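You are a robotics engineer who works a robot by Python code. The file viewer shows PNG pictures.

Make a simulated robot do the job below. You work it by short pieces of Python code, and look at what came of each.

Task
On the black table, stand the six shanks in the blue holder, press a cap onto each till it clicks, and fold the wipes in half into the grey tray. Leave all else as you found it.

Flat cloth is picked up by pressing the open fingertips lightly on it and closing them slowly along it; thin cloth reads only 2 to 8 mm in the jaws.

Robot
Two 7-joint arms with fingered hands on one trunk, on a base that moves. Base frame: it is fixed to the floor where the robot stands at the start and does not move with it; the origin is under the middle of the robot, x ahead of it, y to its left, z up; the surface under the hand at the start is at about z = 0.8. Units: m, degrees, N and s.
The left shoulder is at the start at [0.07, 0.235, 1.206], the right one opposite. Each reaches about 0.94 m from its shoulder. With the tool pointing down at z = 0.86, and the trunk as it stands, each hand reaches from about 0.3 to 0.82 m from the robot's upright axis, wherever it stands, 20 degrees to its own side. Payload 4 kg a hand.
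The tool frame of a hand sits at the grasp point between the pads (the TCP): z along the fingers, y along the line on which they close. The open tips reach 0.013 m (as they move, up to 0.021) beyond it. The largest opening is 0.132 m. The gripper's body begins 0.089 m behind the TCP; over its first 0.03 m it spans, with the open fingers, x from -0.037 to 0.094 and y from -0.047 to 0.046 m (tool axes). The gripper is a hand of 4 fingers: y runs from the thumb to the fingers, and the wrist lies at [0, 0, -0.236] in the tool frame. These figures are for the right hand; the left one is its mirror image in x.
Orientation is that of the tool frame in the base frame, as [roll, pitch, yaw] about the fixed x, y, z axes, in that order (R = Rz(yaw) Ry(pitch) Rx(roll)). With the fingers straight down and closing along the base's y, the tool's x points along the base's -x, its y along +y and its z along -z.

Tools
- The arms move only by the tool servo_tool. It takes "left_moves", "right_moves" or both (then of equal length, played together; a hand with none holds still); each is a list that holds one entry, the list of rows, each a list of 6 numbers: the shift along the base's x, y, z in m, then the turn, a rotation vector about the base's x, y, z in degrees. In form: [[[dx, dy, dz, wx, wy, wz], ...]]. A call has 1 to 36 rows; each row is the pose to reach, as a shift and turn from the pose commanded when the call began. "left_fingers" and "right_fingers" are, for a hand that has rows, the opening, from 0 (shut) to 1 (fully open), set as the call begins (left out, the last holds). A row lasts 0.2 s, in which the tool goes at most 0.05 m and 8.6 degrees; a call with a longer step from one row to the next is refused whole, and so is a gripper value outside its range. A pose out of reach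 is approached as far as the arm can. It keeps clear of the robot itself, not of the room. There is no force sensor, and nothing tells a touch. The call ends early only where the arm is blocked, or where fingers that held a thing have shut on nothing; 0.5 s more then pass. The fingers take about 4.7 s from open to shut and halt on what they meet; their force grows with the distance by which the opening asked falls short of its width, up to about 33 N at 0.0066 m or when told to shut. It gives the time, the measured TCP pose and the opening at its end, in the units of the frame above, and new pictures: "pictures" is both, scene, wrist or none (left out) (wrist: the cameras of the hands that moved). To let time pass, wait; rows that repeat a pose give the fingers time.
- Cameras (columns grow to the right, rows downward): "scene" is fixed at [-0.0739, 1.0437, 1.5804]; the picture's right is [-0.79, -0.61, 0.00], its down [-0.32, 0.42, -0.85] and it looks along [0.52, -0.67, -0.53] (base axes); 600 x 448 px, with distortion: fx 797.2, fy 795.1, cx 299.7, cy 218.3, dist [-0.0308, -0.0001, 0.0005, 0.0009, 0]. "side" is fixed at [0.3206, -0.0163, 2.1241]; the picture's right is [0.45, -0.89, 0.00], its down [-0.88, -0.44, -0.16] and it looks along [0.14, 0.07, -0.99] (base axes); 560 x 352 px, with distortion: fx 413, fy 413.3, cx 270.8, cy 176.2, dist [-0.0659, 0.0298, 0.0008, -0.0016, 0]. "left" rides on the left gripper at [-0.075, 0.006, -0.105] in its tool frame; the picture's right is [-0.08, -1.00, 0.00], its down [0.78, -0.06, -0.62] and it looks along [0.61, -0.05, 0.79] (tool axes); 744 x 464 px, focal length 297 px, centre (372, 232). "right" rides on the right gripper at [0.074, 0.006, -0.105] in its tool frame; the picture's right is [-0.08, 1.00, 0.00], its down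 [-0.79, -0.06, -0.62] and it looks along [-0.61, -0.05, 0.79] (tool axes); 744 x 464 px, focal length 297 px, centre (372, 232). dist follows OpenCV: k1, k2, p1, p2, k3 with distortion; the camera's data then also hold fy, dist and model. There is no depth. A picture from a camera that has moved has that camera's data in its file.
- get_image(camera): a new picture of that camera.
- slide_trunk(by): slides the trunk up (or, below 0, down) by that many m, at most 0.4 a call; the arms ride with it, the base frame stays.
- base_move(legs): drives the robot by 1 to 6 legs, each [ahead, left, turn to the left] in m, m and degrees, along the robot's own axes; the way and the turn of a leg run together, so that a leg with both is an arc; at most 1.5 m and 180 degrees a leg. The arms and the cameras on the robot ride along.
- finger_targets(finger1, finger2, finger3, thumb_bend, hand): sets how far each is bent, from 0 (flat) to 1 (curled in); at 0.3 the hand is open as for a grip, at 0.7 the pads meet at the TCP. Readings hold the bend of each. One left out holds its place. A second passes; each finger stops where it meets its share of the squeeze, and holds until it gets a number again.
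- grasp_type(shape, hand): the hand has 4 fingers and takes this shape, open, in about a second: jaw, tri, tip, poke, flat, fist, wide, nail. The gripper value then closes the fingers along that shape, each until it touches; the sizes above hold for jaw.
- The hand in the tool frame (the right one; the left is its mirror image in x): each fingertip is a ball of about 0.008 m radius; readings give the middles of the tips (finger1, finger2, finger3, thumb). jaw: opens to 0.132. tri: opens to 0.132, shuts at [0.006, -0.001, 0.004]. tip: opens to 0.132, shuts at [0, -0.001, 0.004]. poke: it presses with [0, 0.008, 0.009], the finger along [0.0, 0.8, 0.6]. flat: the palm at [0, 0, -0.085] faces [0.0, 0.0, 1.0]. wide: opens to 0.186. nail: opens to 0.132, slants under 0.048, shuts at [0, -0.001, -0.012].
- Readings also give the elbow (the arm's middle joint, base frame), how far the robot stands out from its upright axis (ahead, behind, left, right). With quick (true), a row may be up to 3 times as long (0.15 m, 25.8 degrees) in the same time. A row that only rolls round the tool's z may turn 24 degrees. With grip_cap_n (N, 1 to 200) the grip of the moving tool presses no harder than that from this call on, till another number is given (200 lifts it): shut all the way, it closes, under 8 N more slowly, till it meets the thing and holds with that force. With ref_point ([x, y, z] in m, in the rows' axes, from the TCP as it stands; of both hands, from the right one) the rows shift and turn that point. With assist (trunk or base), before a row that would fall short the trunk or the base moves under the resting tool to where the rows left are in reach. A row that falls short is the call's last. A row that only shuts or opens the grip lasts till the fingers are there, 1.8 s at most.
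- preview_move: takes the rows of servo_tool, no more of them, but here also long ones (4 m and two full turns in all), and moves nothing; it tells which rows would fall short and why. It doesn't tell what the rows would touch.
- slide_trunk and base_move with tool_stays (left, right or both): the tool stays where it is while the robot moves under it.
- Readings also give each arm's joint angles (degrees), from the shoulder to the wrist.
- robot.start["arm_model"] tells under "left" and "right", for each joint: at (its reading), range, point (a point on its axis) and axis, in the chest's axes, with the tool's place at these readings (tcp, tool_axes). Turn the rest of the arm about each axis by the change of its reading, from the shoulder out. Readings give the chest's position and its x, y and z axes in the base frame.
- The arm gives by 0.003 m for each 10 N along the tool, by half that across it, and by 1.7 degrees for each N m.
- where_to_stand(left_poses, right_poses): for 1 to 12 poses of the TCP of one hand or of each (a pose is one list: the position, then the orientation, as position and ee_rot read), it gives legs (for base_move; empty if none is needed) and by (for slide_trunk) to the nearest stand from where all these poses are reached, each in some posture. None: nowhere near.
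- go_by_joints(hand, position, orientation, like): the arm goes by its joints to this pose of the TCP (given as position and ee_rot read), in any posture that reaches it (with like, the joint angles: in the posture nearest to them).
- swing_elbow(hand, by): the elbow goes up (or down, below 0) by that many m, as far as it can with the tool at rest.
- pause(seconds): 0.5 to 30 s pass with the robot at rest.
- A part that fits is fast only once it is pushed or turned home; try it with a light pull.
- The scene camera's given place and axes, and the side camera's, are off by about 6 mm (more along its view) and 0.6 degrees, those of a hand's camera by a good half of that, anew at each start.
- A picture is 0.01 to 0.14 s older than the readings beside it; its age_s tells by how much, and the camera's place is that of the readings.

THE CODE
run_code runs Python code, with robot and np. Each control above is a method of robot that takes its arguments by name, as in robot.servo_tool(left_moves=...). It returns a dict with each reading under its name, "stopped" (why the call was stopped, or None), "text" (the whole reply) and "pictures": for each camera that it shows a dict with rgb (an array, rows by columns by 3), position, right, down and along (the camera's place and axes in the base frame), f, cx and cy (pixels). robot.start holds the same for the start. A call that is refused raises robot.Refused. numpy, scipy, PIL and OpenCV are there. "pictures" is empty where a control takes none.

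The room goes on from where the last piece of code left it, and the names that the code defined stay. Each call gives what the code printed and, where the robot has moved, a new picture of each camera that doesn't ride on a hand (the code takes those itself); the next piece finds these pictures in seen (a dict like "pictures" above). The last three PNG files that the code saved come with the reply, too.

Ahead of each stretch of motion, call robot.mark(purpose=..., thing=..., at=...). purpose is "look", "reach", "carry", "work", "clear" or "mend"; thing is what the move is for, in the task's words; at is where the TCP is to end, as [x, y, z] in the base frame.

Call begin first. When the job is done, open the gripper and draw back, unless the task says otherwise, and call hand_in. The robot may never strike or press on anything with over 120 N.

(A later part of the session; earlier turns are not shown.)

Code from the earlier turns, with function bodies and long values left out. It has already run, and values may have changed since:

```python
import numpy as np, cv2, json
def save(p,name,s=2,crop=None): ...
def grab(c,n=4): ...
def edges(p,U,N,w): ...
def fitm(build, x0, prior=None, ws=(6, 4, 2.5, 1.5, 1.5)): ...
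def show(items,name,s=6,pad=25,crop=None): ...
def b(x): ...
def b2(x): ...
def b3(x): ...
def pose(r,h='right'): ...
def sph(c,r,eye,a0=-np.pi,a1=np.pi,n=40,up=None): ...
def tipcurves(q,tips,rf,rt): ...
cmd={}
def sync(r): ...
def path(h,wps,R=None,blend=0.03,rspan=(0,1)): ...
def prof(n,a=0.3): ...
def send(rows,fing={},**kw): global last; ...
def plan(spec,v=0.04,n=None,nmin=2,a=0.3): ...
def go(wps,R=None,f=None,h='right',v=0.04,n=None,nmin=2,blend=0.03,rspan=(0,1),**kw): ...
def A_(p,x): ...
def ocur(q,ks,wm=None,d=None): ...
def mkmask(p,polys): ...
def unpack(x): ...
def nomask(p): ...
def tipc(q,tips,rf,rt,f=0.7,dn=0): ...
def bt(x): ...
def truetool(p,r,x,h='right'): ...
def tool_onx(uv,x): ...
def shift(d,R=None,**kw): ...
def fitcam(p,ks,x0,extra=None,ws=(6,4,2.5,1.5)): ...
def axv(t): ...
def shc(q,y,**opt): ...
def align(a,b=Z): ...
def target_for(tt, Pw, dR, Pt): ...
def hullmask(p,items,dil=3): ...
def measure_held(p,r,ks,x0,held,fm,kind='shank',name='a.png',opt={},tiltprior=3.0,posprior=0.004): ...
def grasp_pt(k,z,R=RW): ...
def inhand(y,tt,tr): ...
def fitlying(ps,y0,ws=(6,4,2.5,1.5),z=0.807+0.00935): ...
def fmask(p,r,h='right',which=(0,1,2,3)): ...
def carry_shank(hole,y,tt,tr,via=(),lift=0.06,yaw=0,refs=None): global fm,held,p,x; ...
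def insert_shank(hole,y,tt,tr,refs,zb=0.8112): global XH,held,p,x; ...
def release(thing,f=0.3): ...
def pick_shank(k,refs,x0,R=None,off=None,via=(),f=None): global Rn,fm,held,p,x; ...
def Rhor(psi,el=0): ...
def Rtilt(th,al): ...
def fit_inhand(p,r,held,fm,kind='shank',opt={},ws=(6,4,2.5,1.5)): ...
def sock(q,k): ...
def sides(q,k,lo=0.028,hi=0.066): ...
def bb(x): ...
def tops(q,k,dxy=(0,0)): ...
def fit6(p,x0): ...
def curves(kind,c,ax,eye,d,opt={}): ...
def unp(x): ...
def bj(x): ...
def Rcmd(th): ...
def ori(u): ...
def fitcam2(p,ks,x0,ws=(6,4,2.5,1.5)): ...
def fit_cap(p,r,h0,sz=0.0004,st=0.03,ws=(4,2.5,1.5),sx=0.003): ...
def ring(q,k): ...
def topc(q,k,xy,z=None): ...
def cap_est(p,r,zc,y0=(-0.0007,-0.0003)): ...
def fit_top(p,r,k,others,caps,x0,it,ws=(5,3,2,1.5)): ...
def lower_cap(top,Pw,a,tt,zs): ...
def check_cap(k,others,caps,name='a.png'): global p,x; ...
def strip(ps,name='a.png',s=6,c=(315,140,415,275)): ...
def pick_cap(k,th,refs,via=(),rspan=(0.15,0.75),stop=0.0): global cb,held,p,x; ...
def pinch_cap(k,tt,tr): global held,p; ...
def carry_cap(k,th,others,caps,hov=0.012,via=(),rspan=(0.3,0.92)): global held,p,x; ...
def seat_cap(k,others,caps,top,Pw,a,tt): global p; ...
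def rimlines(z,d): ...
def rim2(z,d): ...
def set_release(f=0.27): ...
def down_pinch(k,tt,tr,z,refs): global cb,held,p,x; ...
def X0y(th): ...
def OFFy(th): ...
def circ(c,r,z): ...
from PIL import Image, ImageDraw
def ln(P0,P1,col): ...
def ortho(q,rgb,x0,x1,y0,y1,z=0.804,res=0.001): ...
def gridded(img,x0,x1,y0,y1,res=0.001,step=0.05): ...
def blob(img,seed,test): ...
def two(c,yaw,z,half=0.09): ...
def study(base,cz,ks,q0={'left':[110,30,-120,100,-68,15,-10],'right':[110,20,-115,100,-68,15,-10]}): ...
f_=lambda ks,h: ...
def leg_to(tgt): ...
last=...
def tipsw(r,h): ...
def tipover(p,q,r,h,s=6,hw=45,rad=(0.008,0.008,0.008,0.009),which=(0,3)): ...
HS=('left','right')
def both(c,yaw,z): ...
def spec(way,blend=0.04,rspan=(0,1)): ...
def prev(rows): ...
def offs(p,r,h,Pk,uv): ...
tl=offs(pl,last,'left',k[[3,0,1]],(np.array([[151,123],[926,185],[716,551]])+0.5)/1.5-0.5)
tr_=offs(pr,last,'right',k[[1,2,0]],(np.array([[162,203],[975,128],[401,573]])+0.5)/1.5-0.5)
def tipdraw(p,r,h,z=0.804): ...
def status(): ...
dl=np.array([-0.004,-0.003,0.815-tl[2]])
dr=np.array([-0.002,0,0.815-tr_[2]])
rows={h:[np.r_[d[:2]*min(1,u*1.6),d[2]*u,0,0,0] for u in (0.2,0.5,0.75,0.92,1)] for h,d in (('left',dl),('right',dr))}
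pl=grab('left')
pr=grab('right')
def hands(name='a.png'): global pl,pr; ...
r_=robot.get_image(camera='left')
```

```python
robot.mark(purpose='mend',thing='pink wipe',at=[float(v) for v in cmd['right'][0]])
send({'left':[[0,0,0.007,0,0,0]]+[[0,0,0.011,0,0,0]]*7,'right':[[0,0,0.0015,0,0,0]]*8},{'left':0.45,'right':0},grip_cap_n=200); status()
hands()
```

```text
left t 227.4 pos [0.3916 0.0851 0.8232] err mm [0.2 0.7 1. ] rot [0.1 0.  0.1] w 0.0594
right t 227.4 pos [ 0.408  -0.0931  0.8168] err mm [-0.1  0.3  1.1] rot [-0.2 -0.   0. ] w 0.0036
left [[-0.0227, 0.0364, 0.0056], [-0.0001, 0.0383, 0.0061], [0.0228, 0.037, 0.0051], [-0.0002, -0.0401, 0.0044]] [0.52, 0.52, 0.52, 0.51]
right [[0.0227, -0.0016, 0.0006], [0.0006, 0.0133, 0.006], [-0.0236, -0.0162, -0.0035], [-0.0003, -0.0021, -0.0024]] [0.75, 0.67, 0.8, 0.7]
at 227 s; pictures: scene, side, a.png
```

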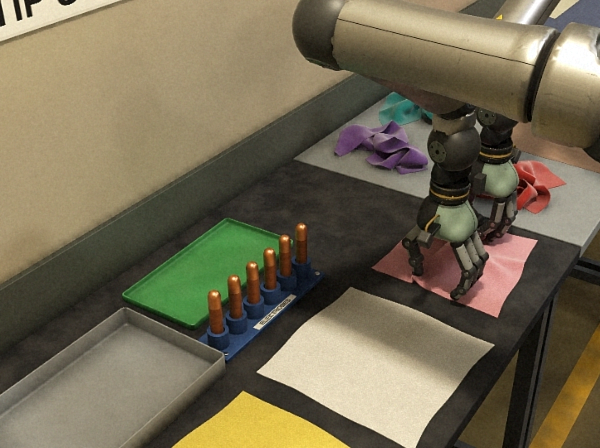

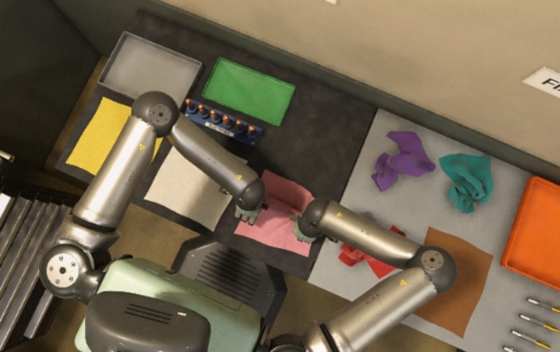

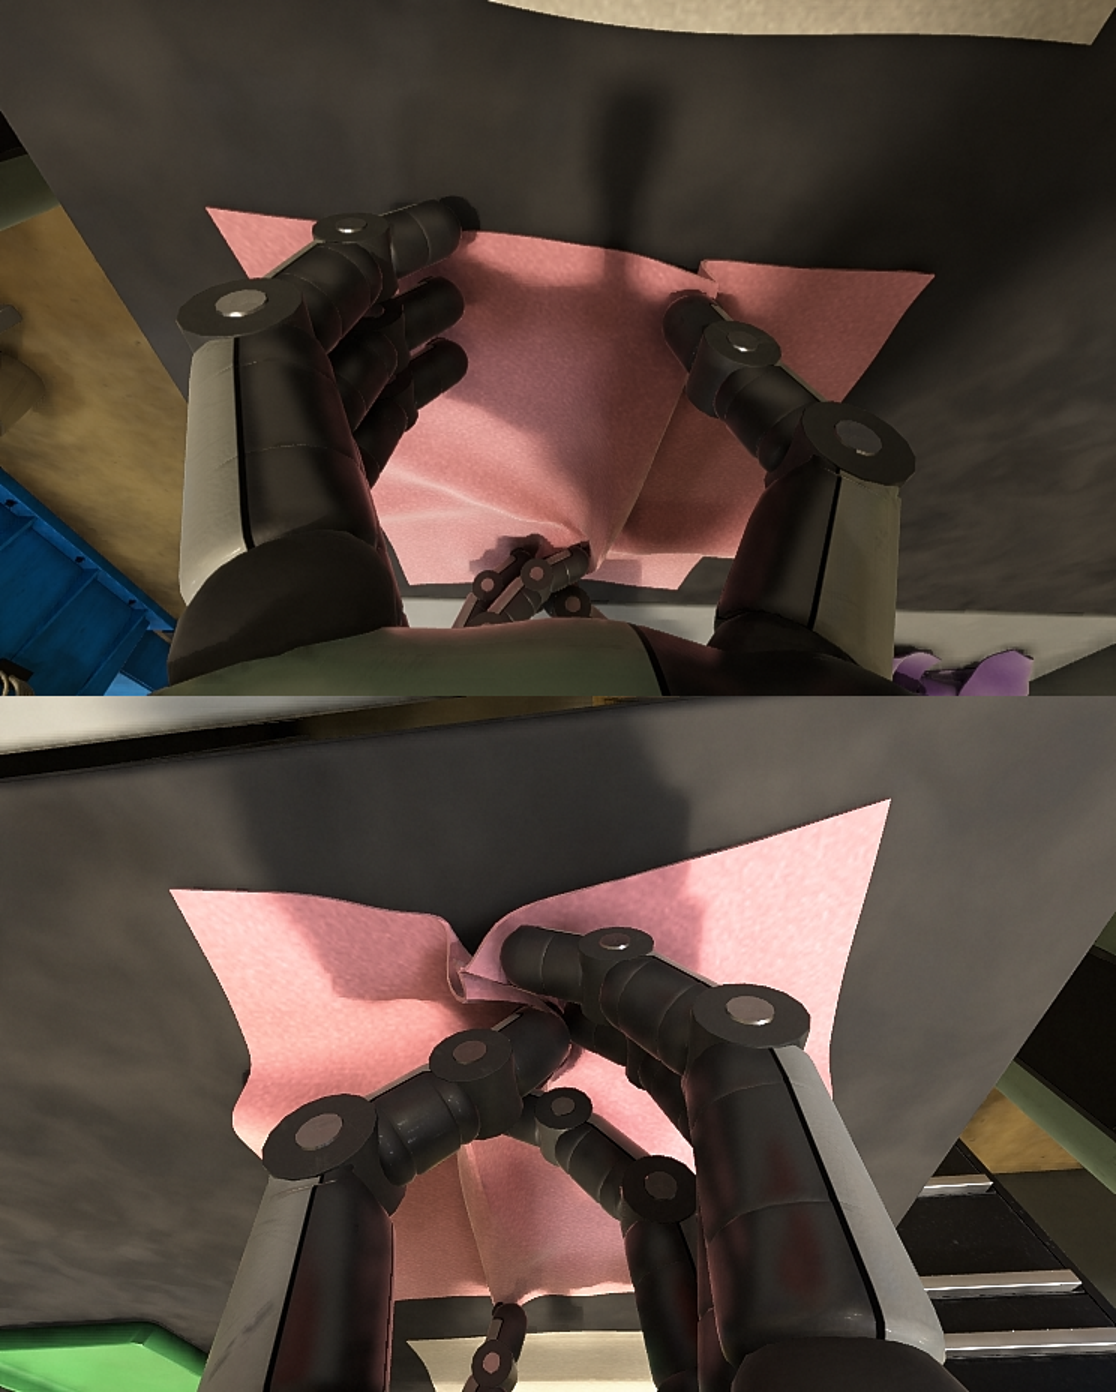

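```python
Image.fromarray(np.hstack([tipdraw(pl,last,'left',0.798),tipdraw(pr,last,'right',0.803)])).save('c.png')
save(pr,'a.png',4,(220,90,540,290))
ps=grab('scene'); save(ps,'b.png',5,(350,170,570,340))
```

```text
at 227 s; pictures: c.png, a.png, b.png
```

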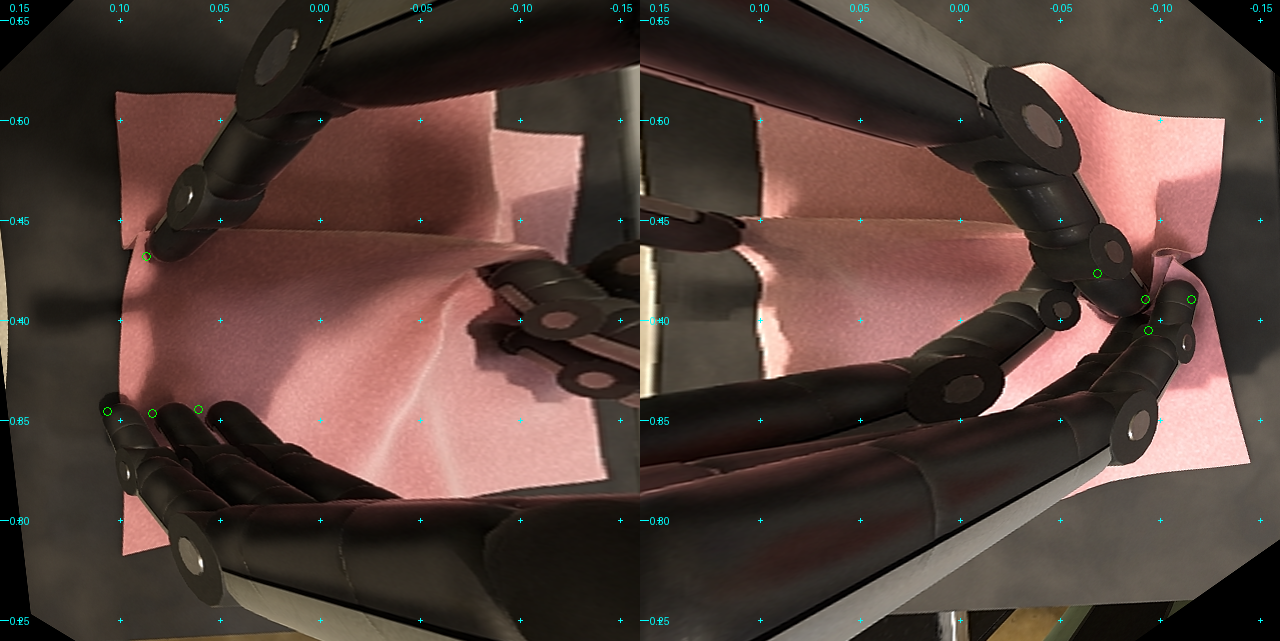

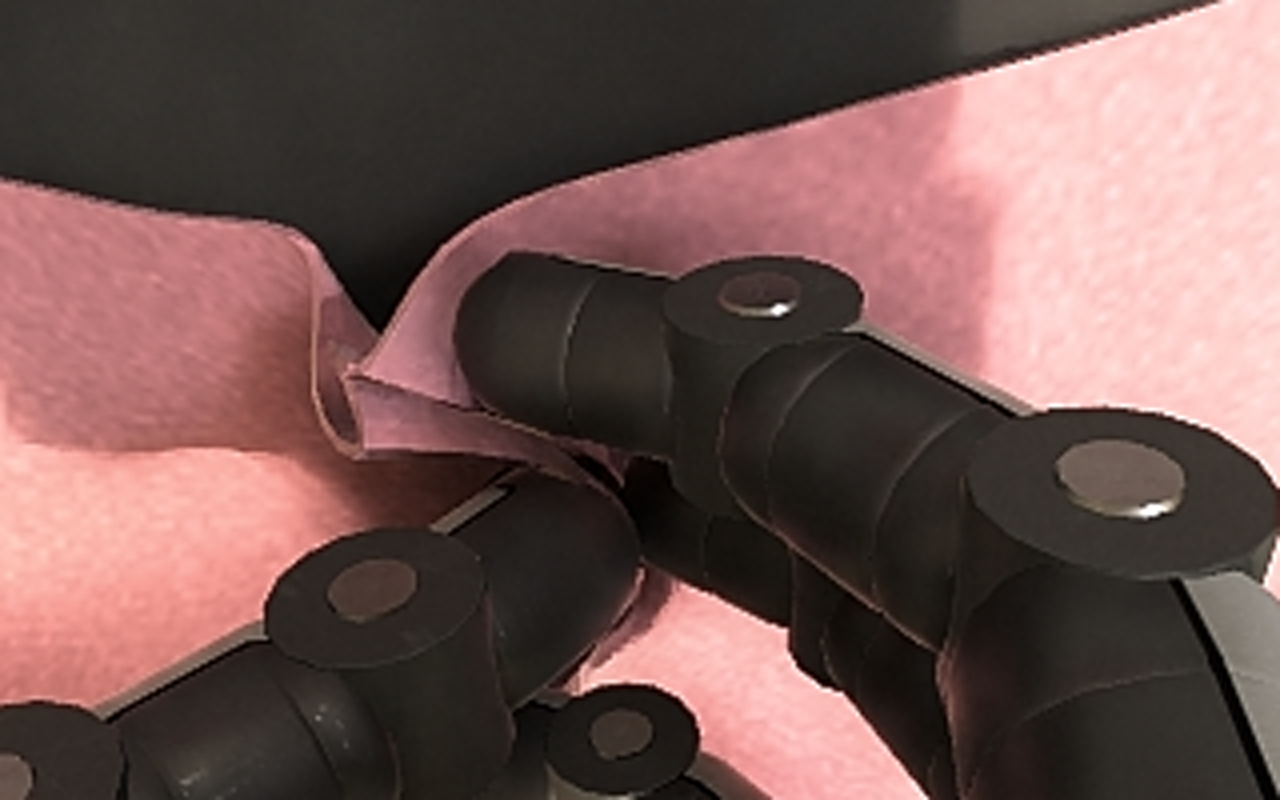

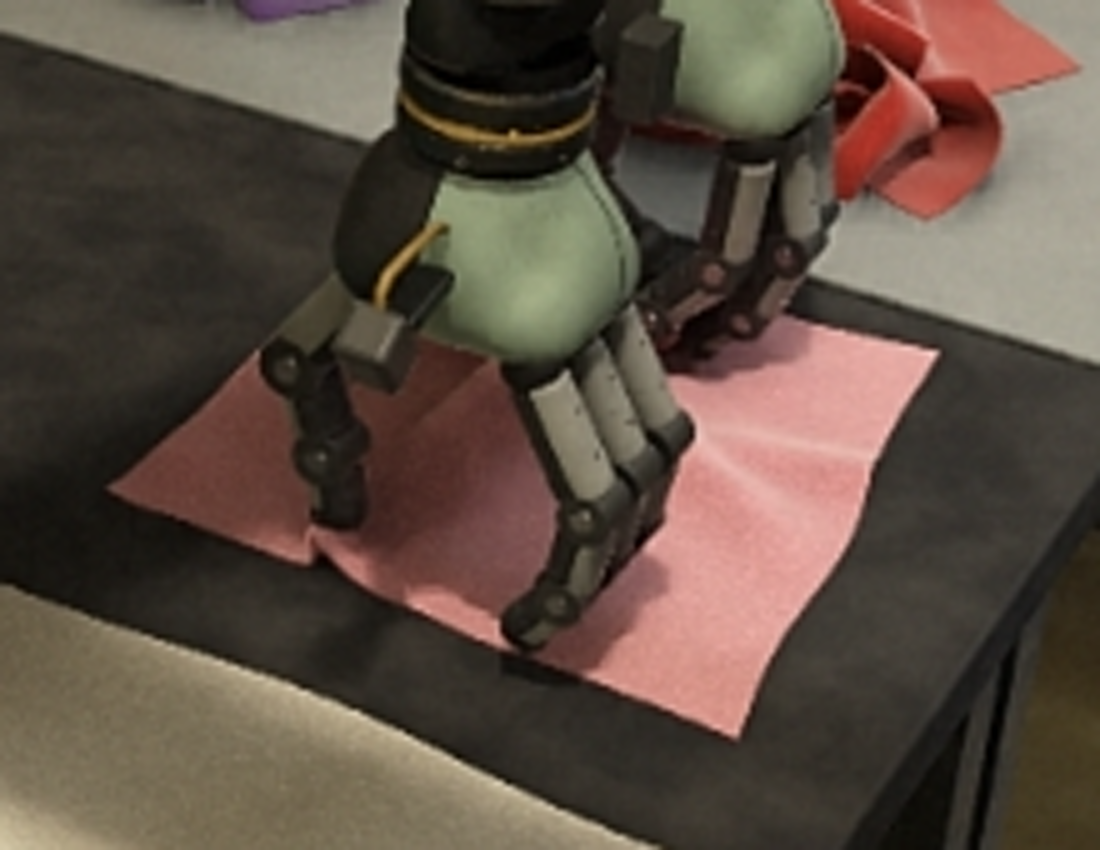

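```python
c=cmd['left'][0]; tg=np.array([0.4045,0.068,0.8126]); d=tg-c; print(c,d)
robot.mark(purpose='mend',thing='pink wipe',at=[float(v) for v in tg])
rows=[np.r_[d[:2]*u,d[2]*v,0,1.5*u,0] for u,v in ((0.15,-0.15),(0.4,-0.25),(0.7,-0.2),(0.92,0.1),(1,0.6),(1,1))]
send({'left':rows},{'left':0.27}); status()
hands()
Image.fromarray(np.hstack([tipdraw(pl,last,'left',0.798),tipdraw(pr,last,'right',0.803)])).save('c.png')
```

```text
[0.3914 0.0844 0.8222] [ 0.0131 -0.0164 -0.0096]
left t 229.1 pos [0.4042 0.0687 0.8135] err mm [-0.3  0.7  0.9] rot [-0.  -0.3  0. ] w 0.0342
left [[-0.0231, 0.0249, 0.005], [-0.0006, 0.0254, 0.0053], [0.023, 0.0256, 0.004], [0.0001, -0.025, 0.0031]] [0.6, 0.59, 0.59, 0.6]
right [[0.0227, -0.0016, 0.0006], [0.0006, 0.0133, 0.006], [-0.0236, -0.0162, -0.0035], [-0.0003, -0.0021, -0.0024]] [0.75, 0.67, 0.8, 0.7]
at 229 s; pictures: scene, side, a.png, c.png
```

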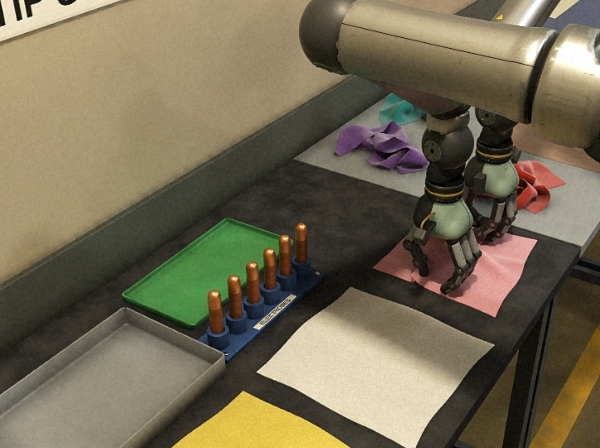

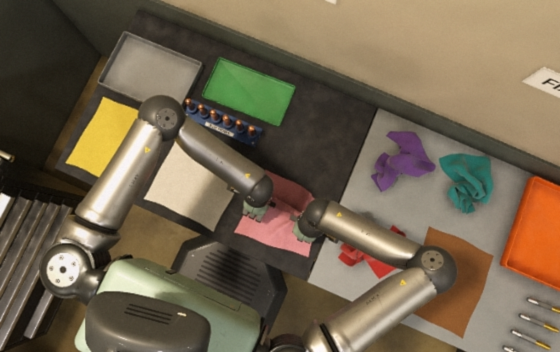

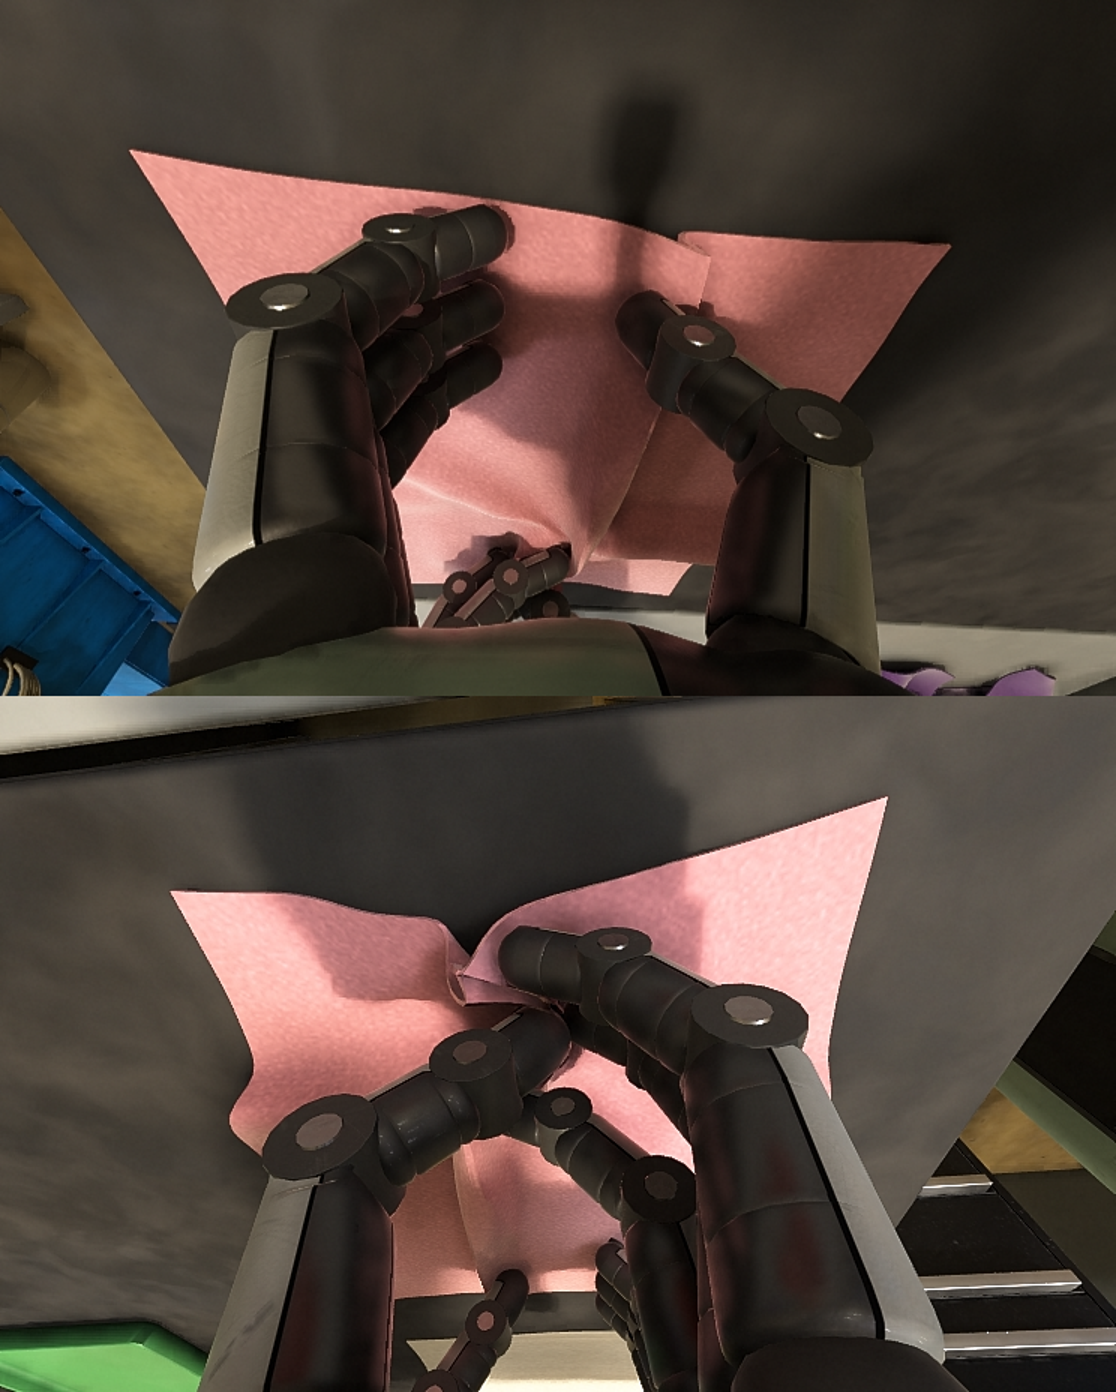

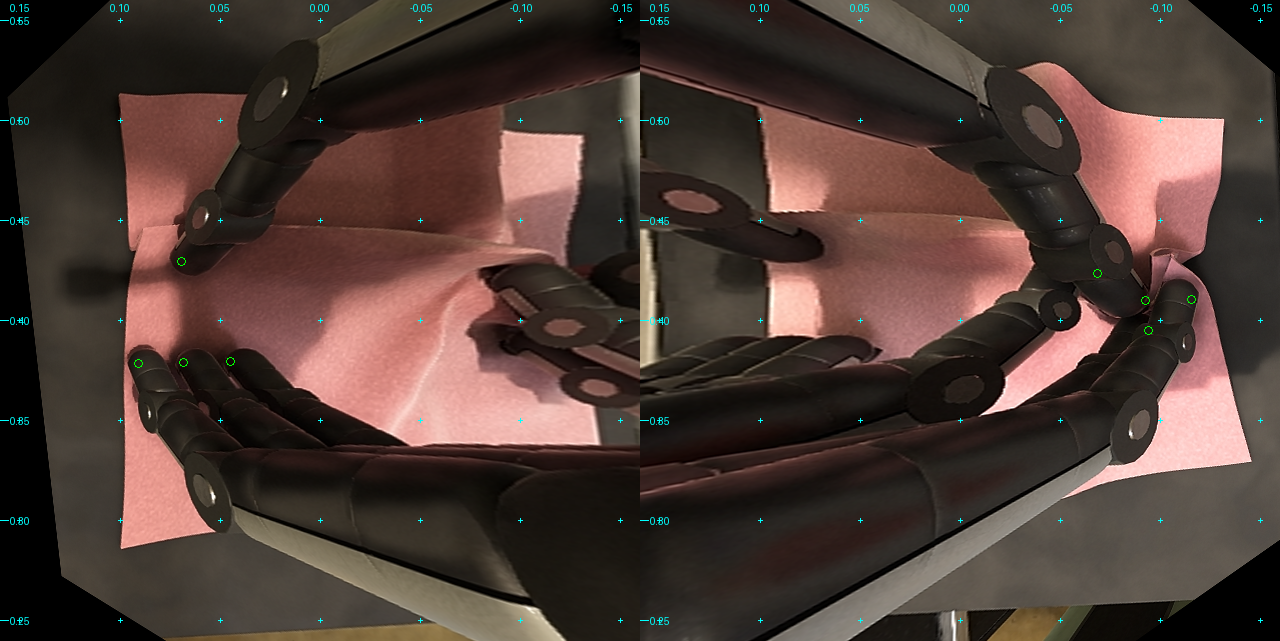

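```python
robot.mark(purpose='work',thing='pink wipe',at=[float(v) for v in cmd['left'][0]])
send({'left':[[0,0,-0.0011,0,0,0]]*6},{'left':0.01}); status()
hands(); save(pl,'b.png',4,(220,90,540,290))
```

```text
left t 230.8 pos [0.4053 0.068  0.8145] err mm [0.8 0.  3. ] rot [0.  0.  0.2] w 0.0
left [[-0.0222, 0.0085, 0.0056], [0.0006, 0.0102, 0.0062], [0.023, 0.0049, 0.0057], [0.0002, -0.0121, 0.0041]] [0.69, 0.68, 0.71, 0.7]
right [[0.0227, -0.0016, 0.0006], [0.0006, 0.0133, 0.006], [-0.0236, -0.0162, -0.0035], [-0.0003, -0.0021, -0.0024]] [0.75, 0.67, 0.8, 0.7]
at 231 s; pictures: scene, side, a.png, b.png
```

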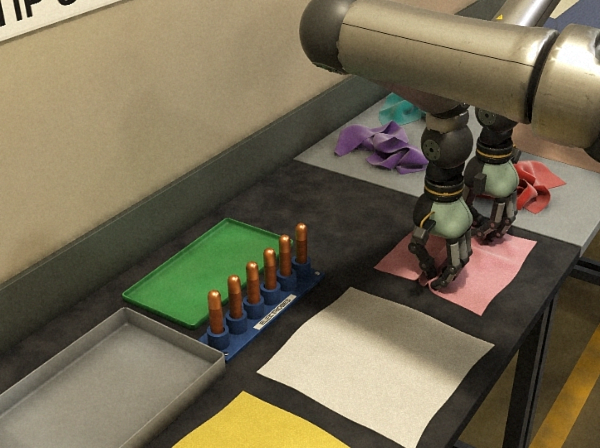

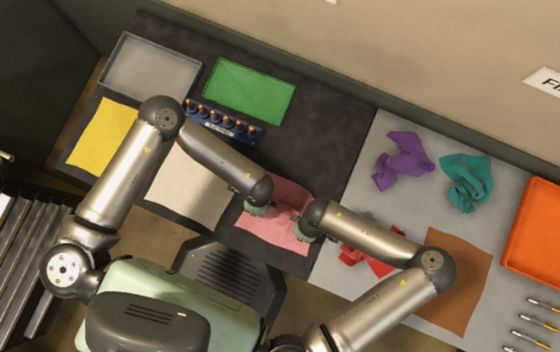

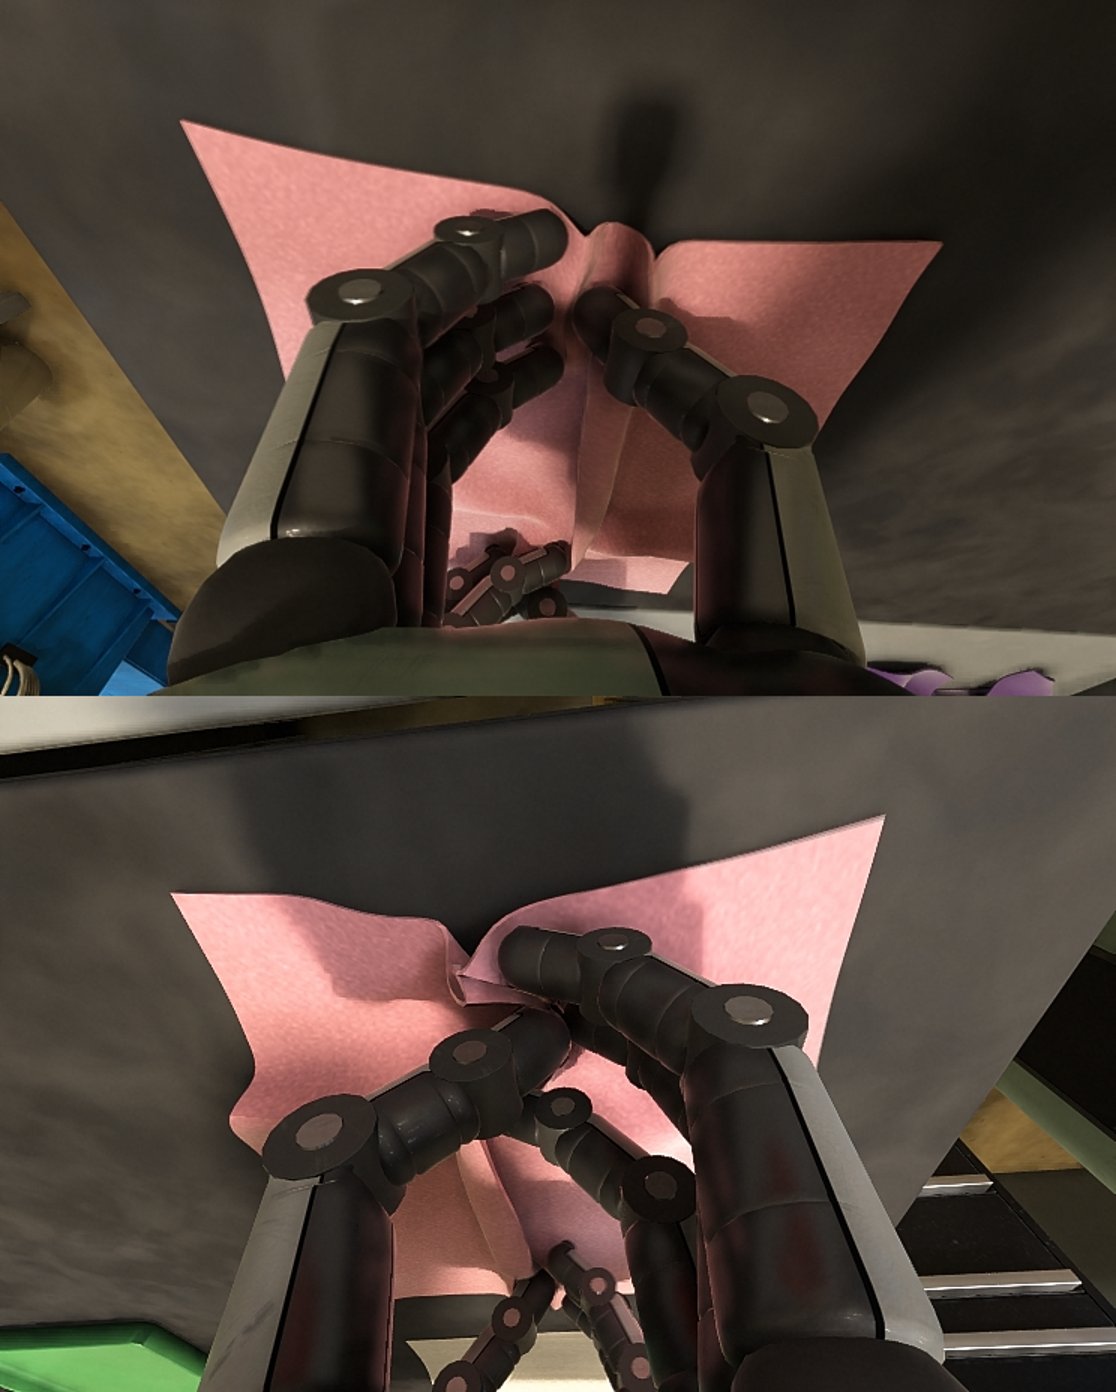

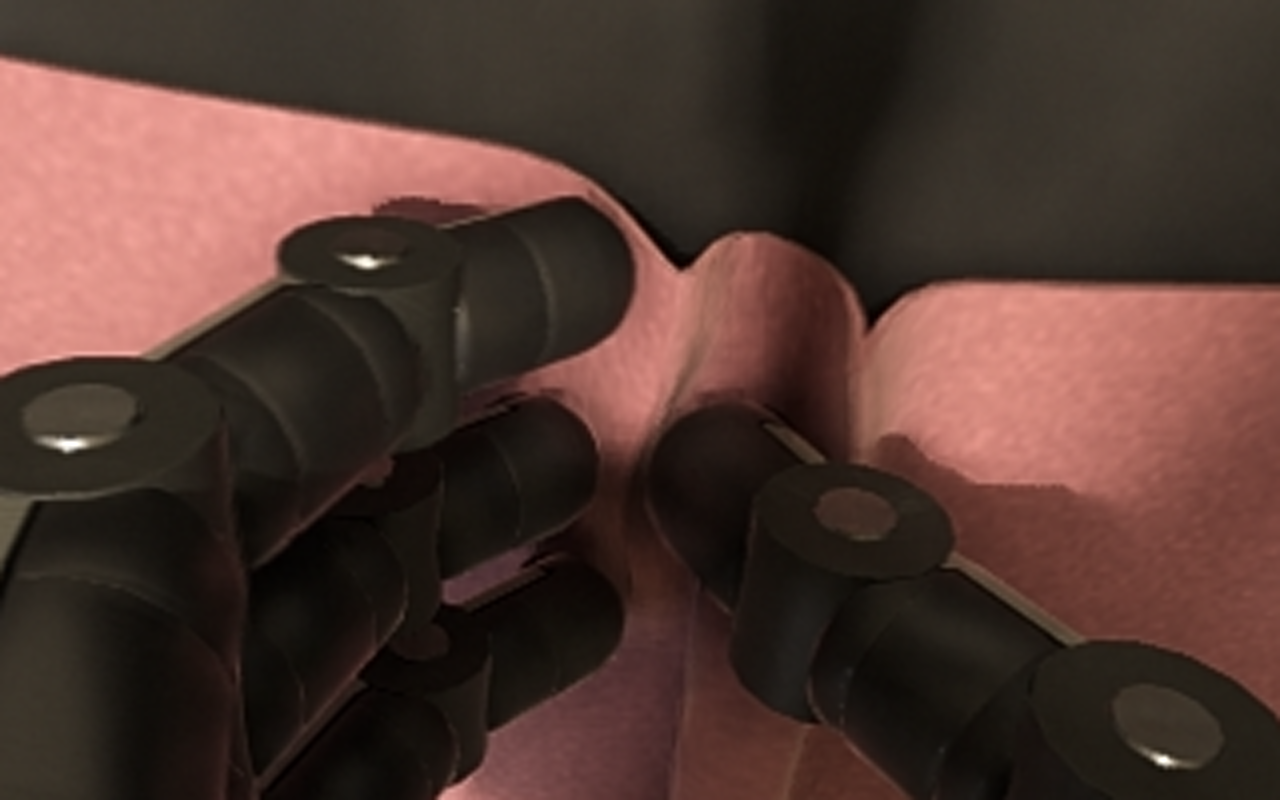

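```python
last=robot.finger_targets(finger1=0.72,finger2=0.77,finger3=0.72,thumb_bend=0.74,hand='left'); status()
save(grab('left'),'b.png',4,(220,90,540,290))
robot.mark(purpose='work',thing='pink wipe',at=[0.408,-0.097,0.86])
send({'left':[[0,0.003*u,0.043*u,0,-1.5*u,0] for u in (0.1,0.3,0.55,0.8,1)],'right':[[0,-0.003*u,0.041*u,0,0,0] for u in (0.1,0.3,0.55,0.8,1)]}); status()
hands()
```

```text
left [[-0.0228, 0.0025, 0.0028], [0.0003, 0.0107, 0.0036], [0.0229, 0.0037, 0.0029], [-0.0001, -0.0062, 0.0008]] [0.73, 0.69, 0.72, 0.71]
right [[0.0227, -0.0016, 0.0006], [0.0006, 0.0133, 0.006], [-0.0236, -0.0149, -0.0026], [-0.0003, -0.0021, -0.0024]] [0.75, 0.67, 0.8, 0.7]
left t 234.2 pos [0.4049 0.0714 0.8549] err mm [0.4 0.4 0.4] rot [ 0.1 -0.2  0.1] w 0.0106
right t 234.2 pos [ 0.4076 -0.0967  0.8574] err mm [-0.5 -0.3  0.7] rot [-0.1 -0.   0. ] w 0.0025
left [[-0.0238, 0.0058, 0.0035], [0.0003, 0.0107, 0.0036], [0.0229, 0.0037, 0.0029], [0.0005, -0.0072, 0.0026]] [0.72, 0.69, 0.72, 0.71]
right [[0.0231, -0.0022, -0.0002], [0.0006, 0.0133, 0.006], [-0.0236, -0.0149, -0.0026], [-0.0003, -0.0021, -0.0024]] [0.75, 0.67, 0.8, 0.71]
at 234 s; pictures: scene, side, b.png, a.png
```

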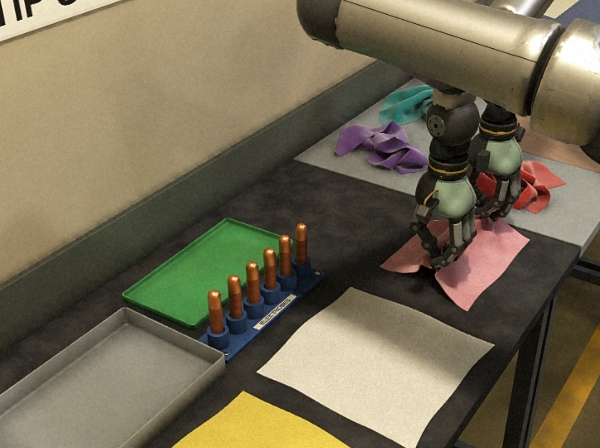

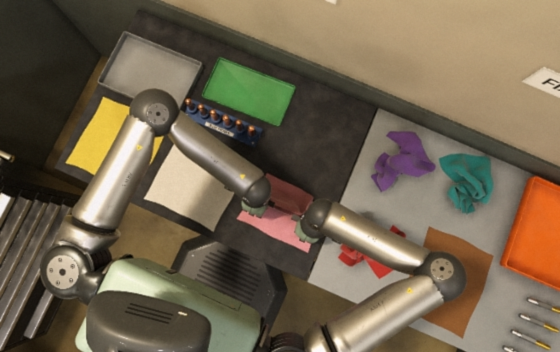

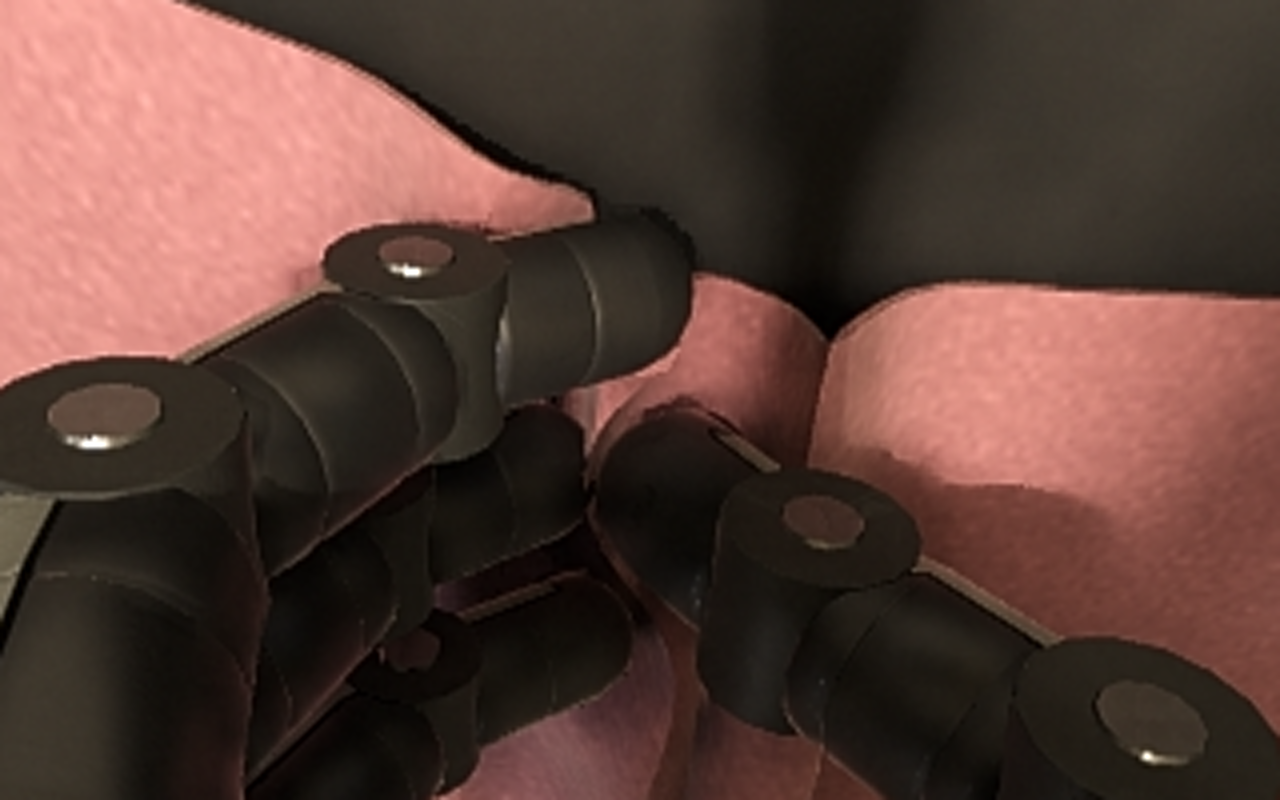

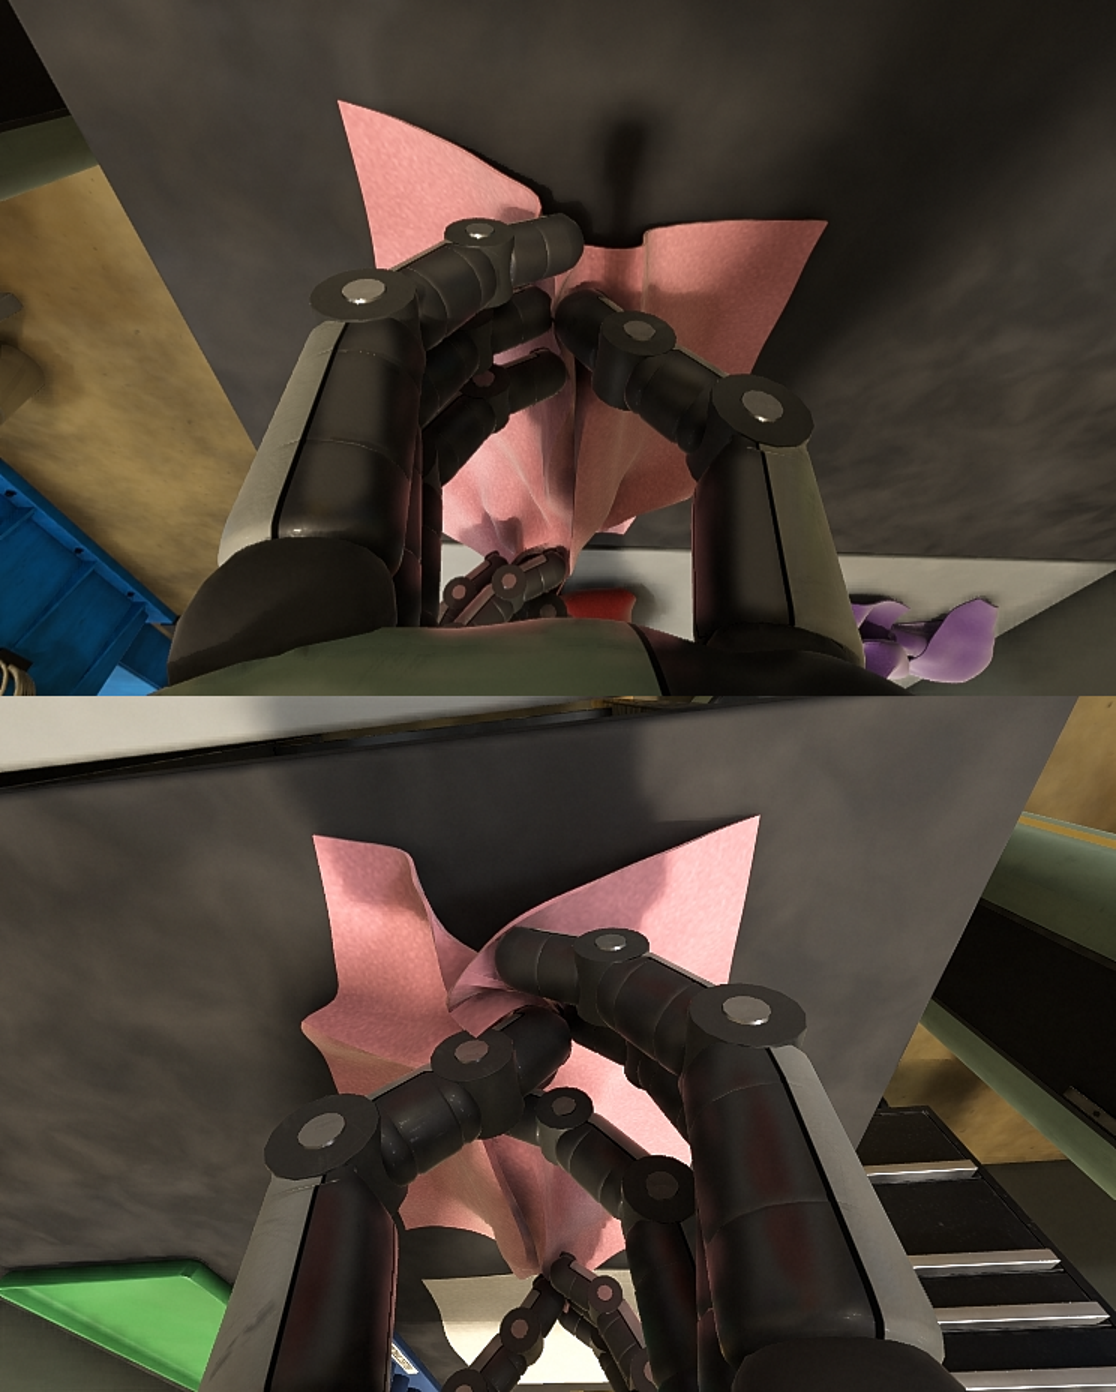

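```python
robot.mark(purpose='work',thing='pink wipe',at=[0.408,-0.099,0.962])
pr_=prof(7,0.3)
send({'left':[[0,0.002*u,0.105*u,0,0,0] for u in pr_],'right':[[0,-0.002*u,0.105*u,0,0,0] for u in pr_]}); status()
hands(); ps=grab('scene'); save(ps,'b.png',5,(350,100,570,320))
```

```text
left t 236.2 pos [0.4054 0.0736 0.9597] err mm [0.9 0.6 0.2] rot [ 0.3 -0.2  0.1] w 0.0106
right t 236.2 pos [ 0.408  -0.0984  0.9622] err mm [-0.1  0.   0.5] rot [-0.1 -0.1  0.1] w 0.0025
left [[-0.0238, 0.0058, 0.0035], [0.0003, 0.0107, 0.0036], [0.0229, 0.0052, 0.003], [0.0005, -0.0072, 0.0026]] [0.72, 0.69, 0.72, 0.71]
right [[0.0231, -0.0022, -0.0002], [0.0006, 0.0133, 0.006], [-0.0236, -0.0149, -0.0026], [-0.0003, -0.0021, -0.0024]] [0.75, 0.67, 0.8, 0.71]
at 237 s; pictures: scene, side, a.png, b.png
```

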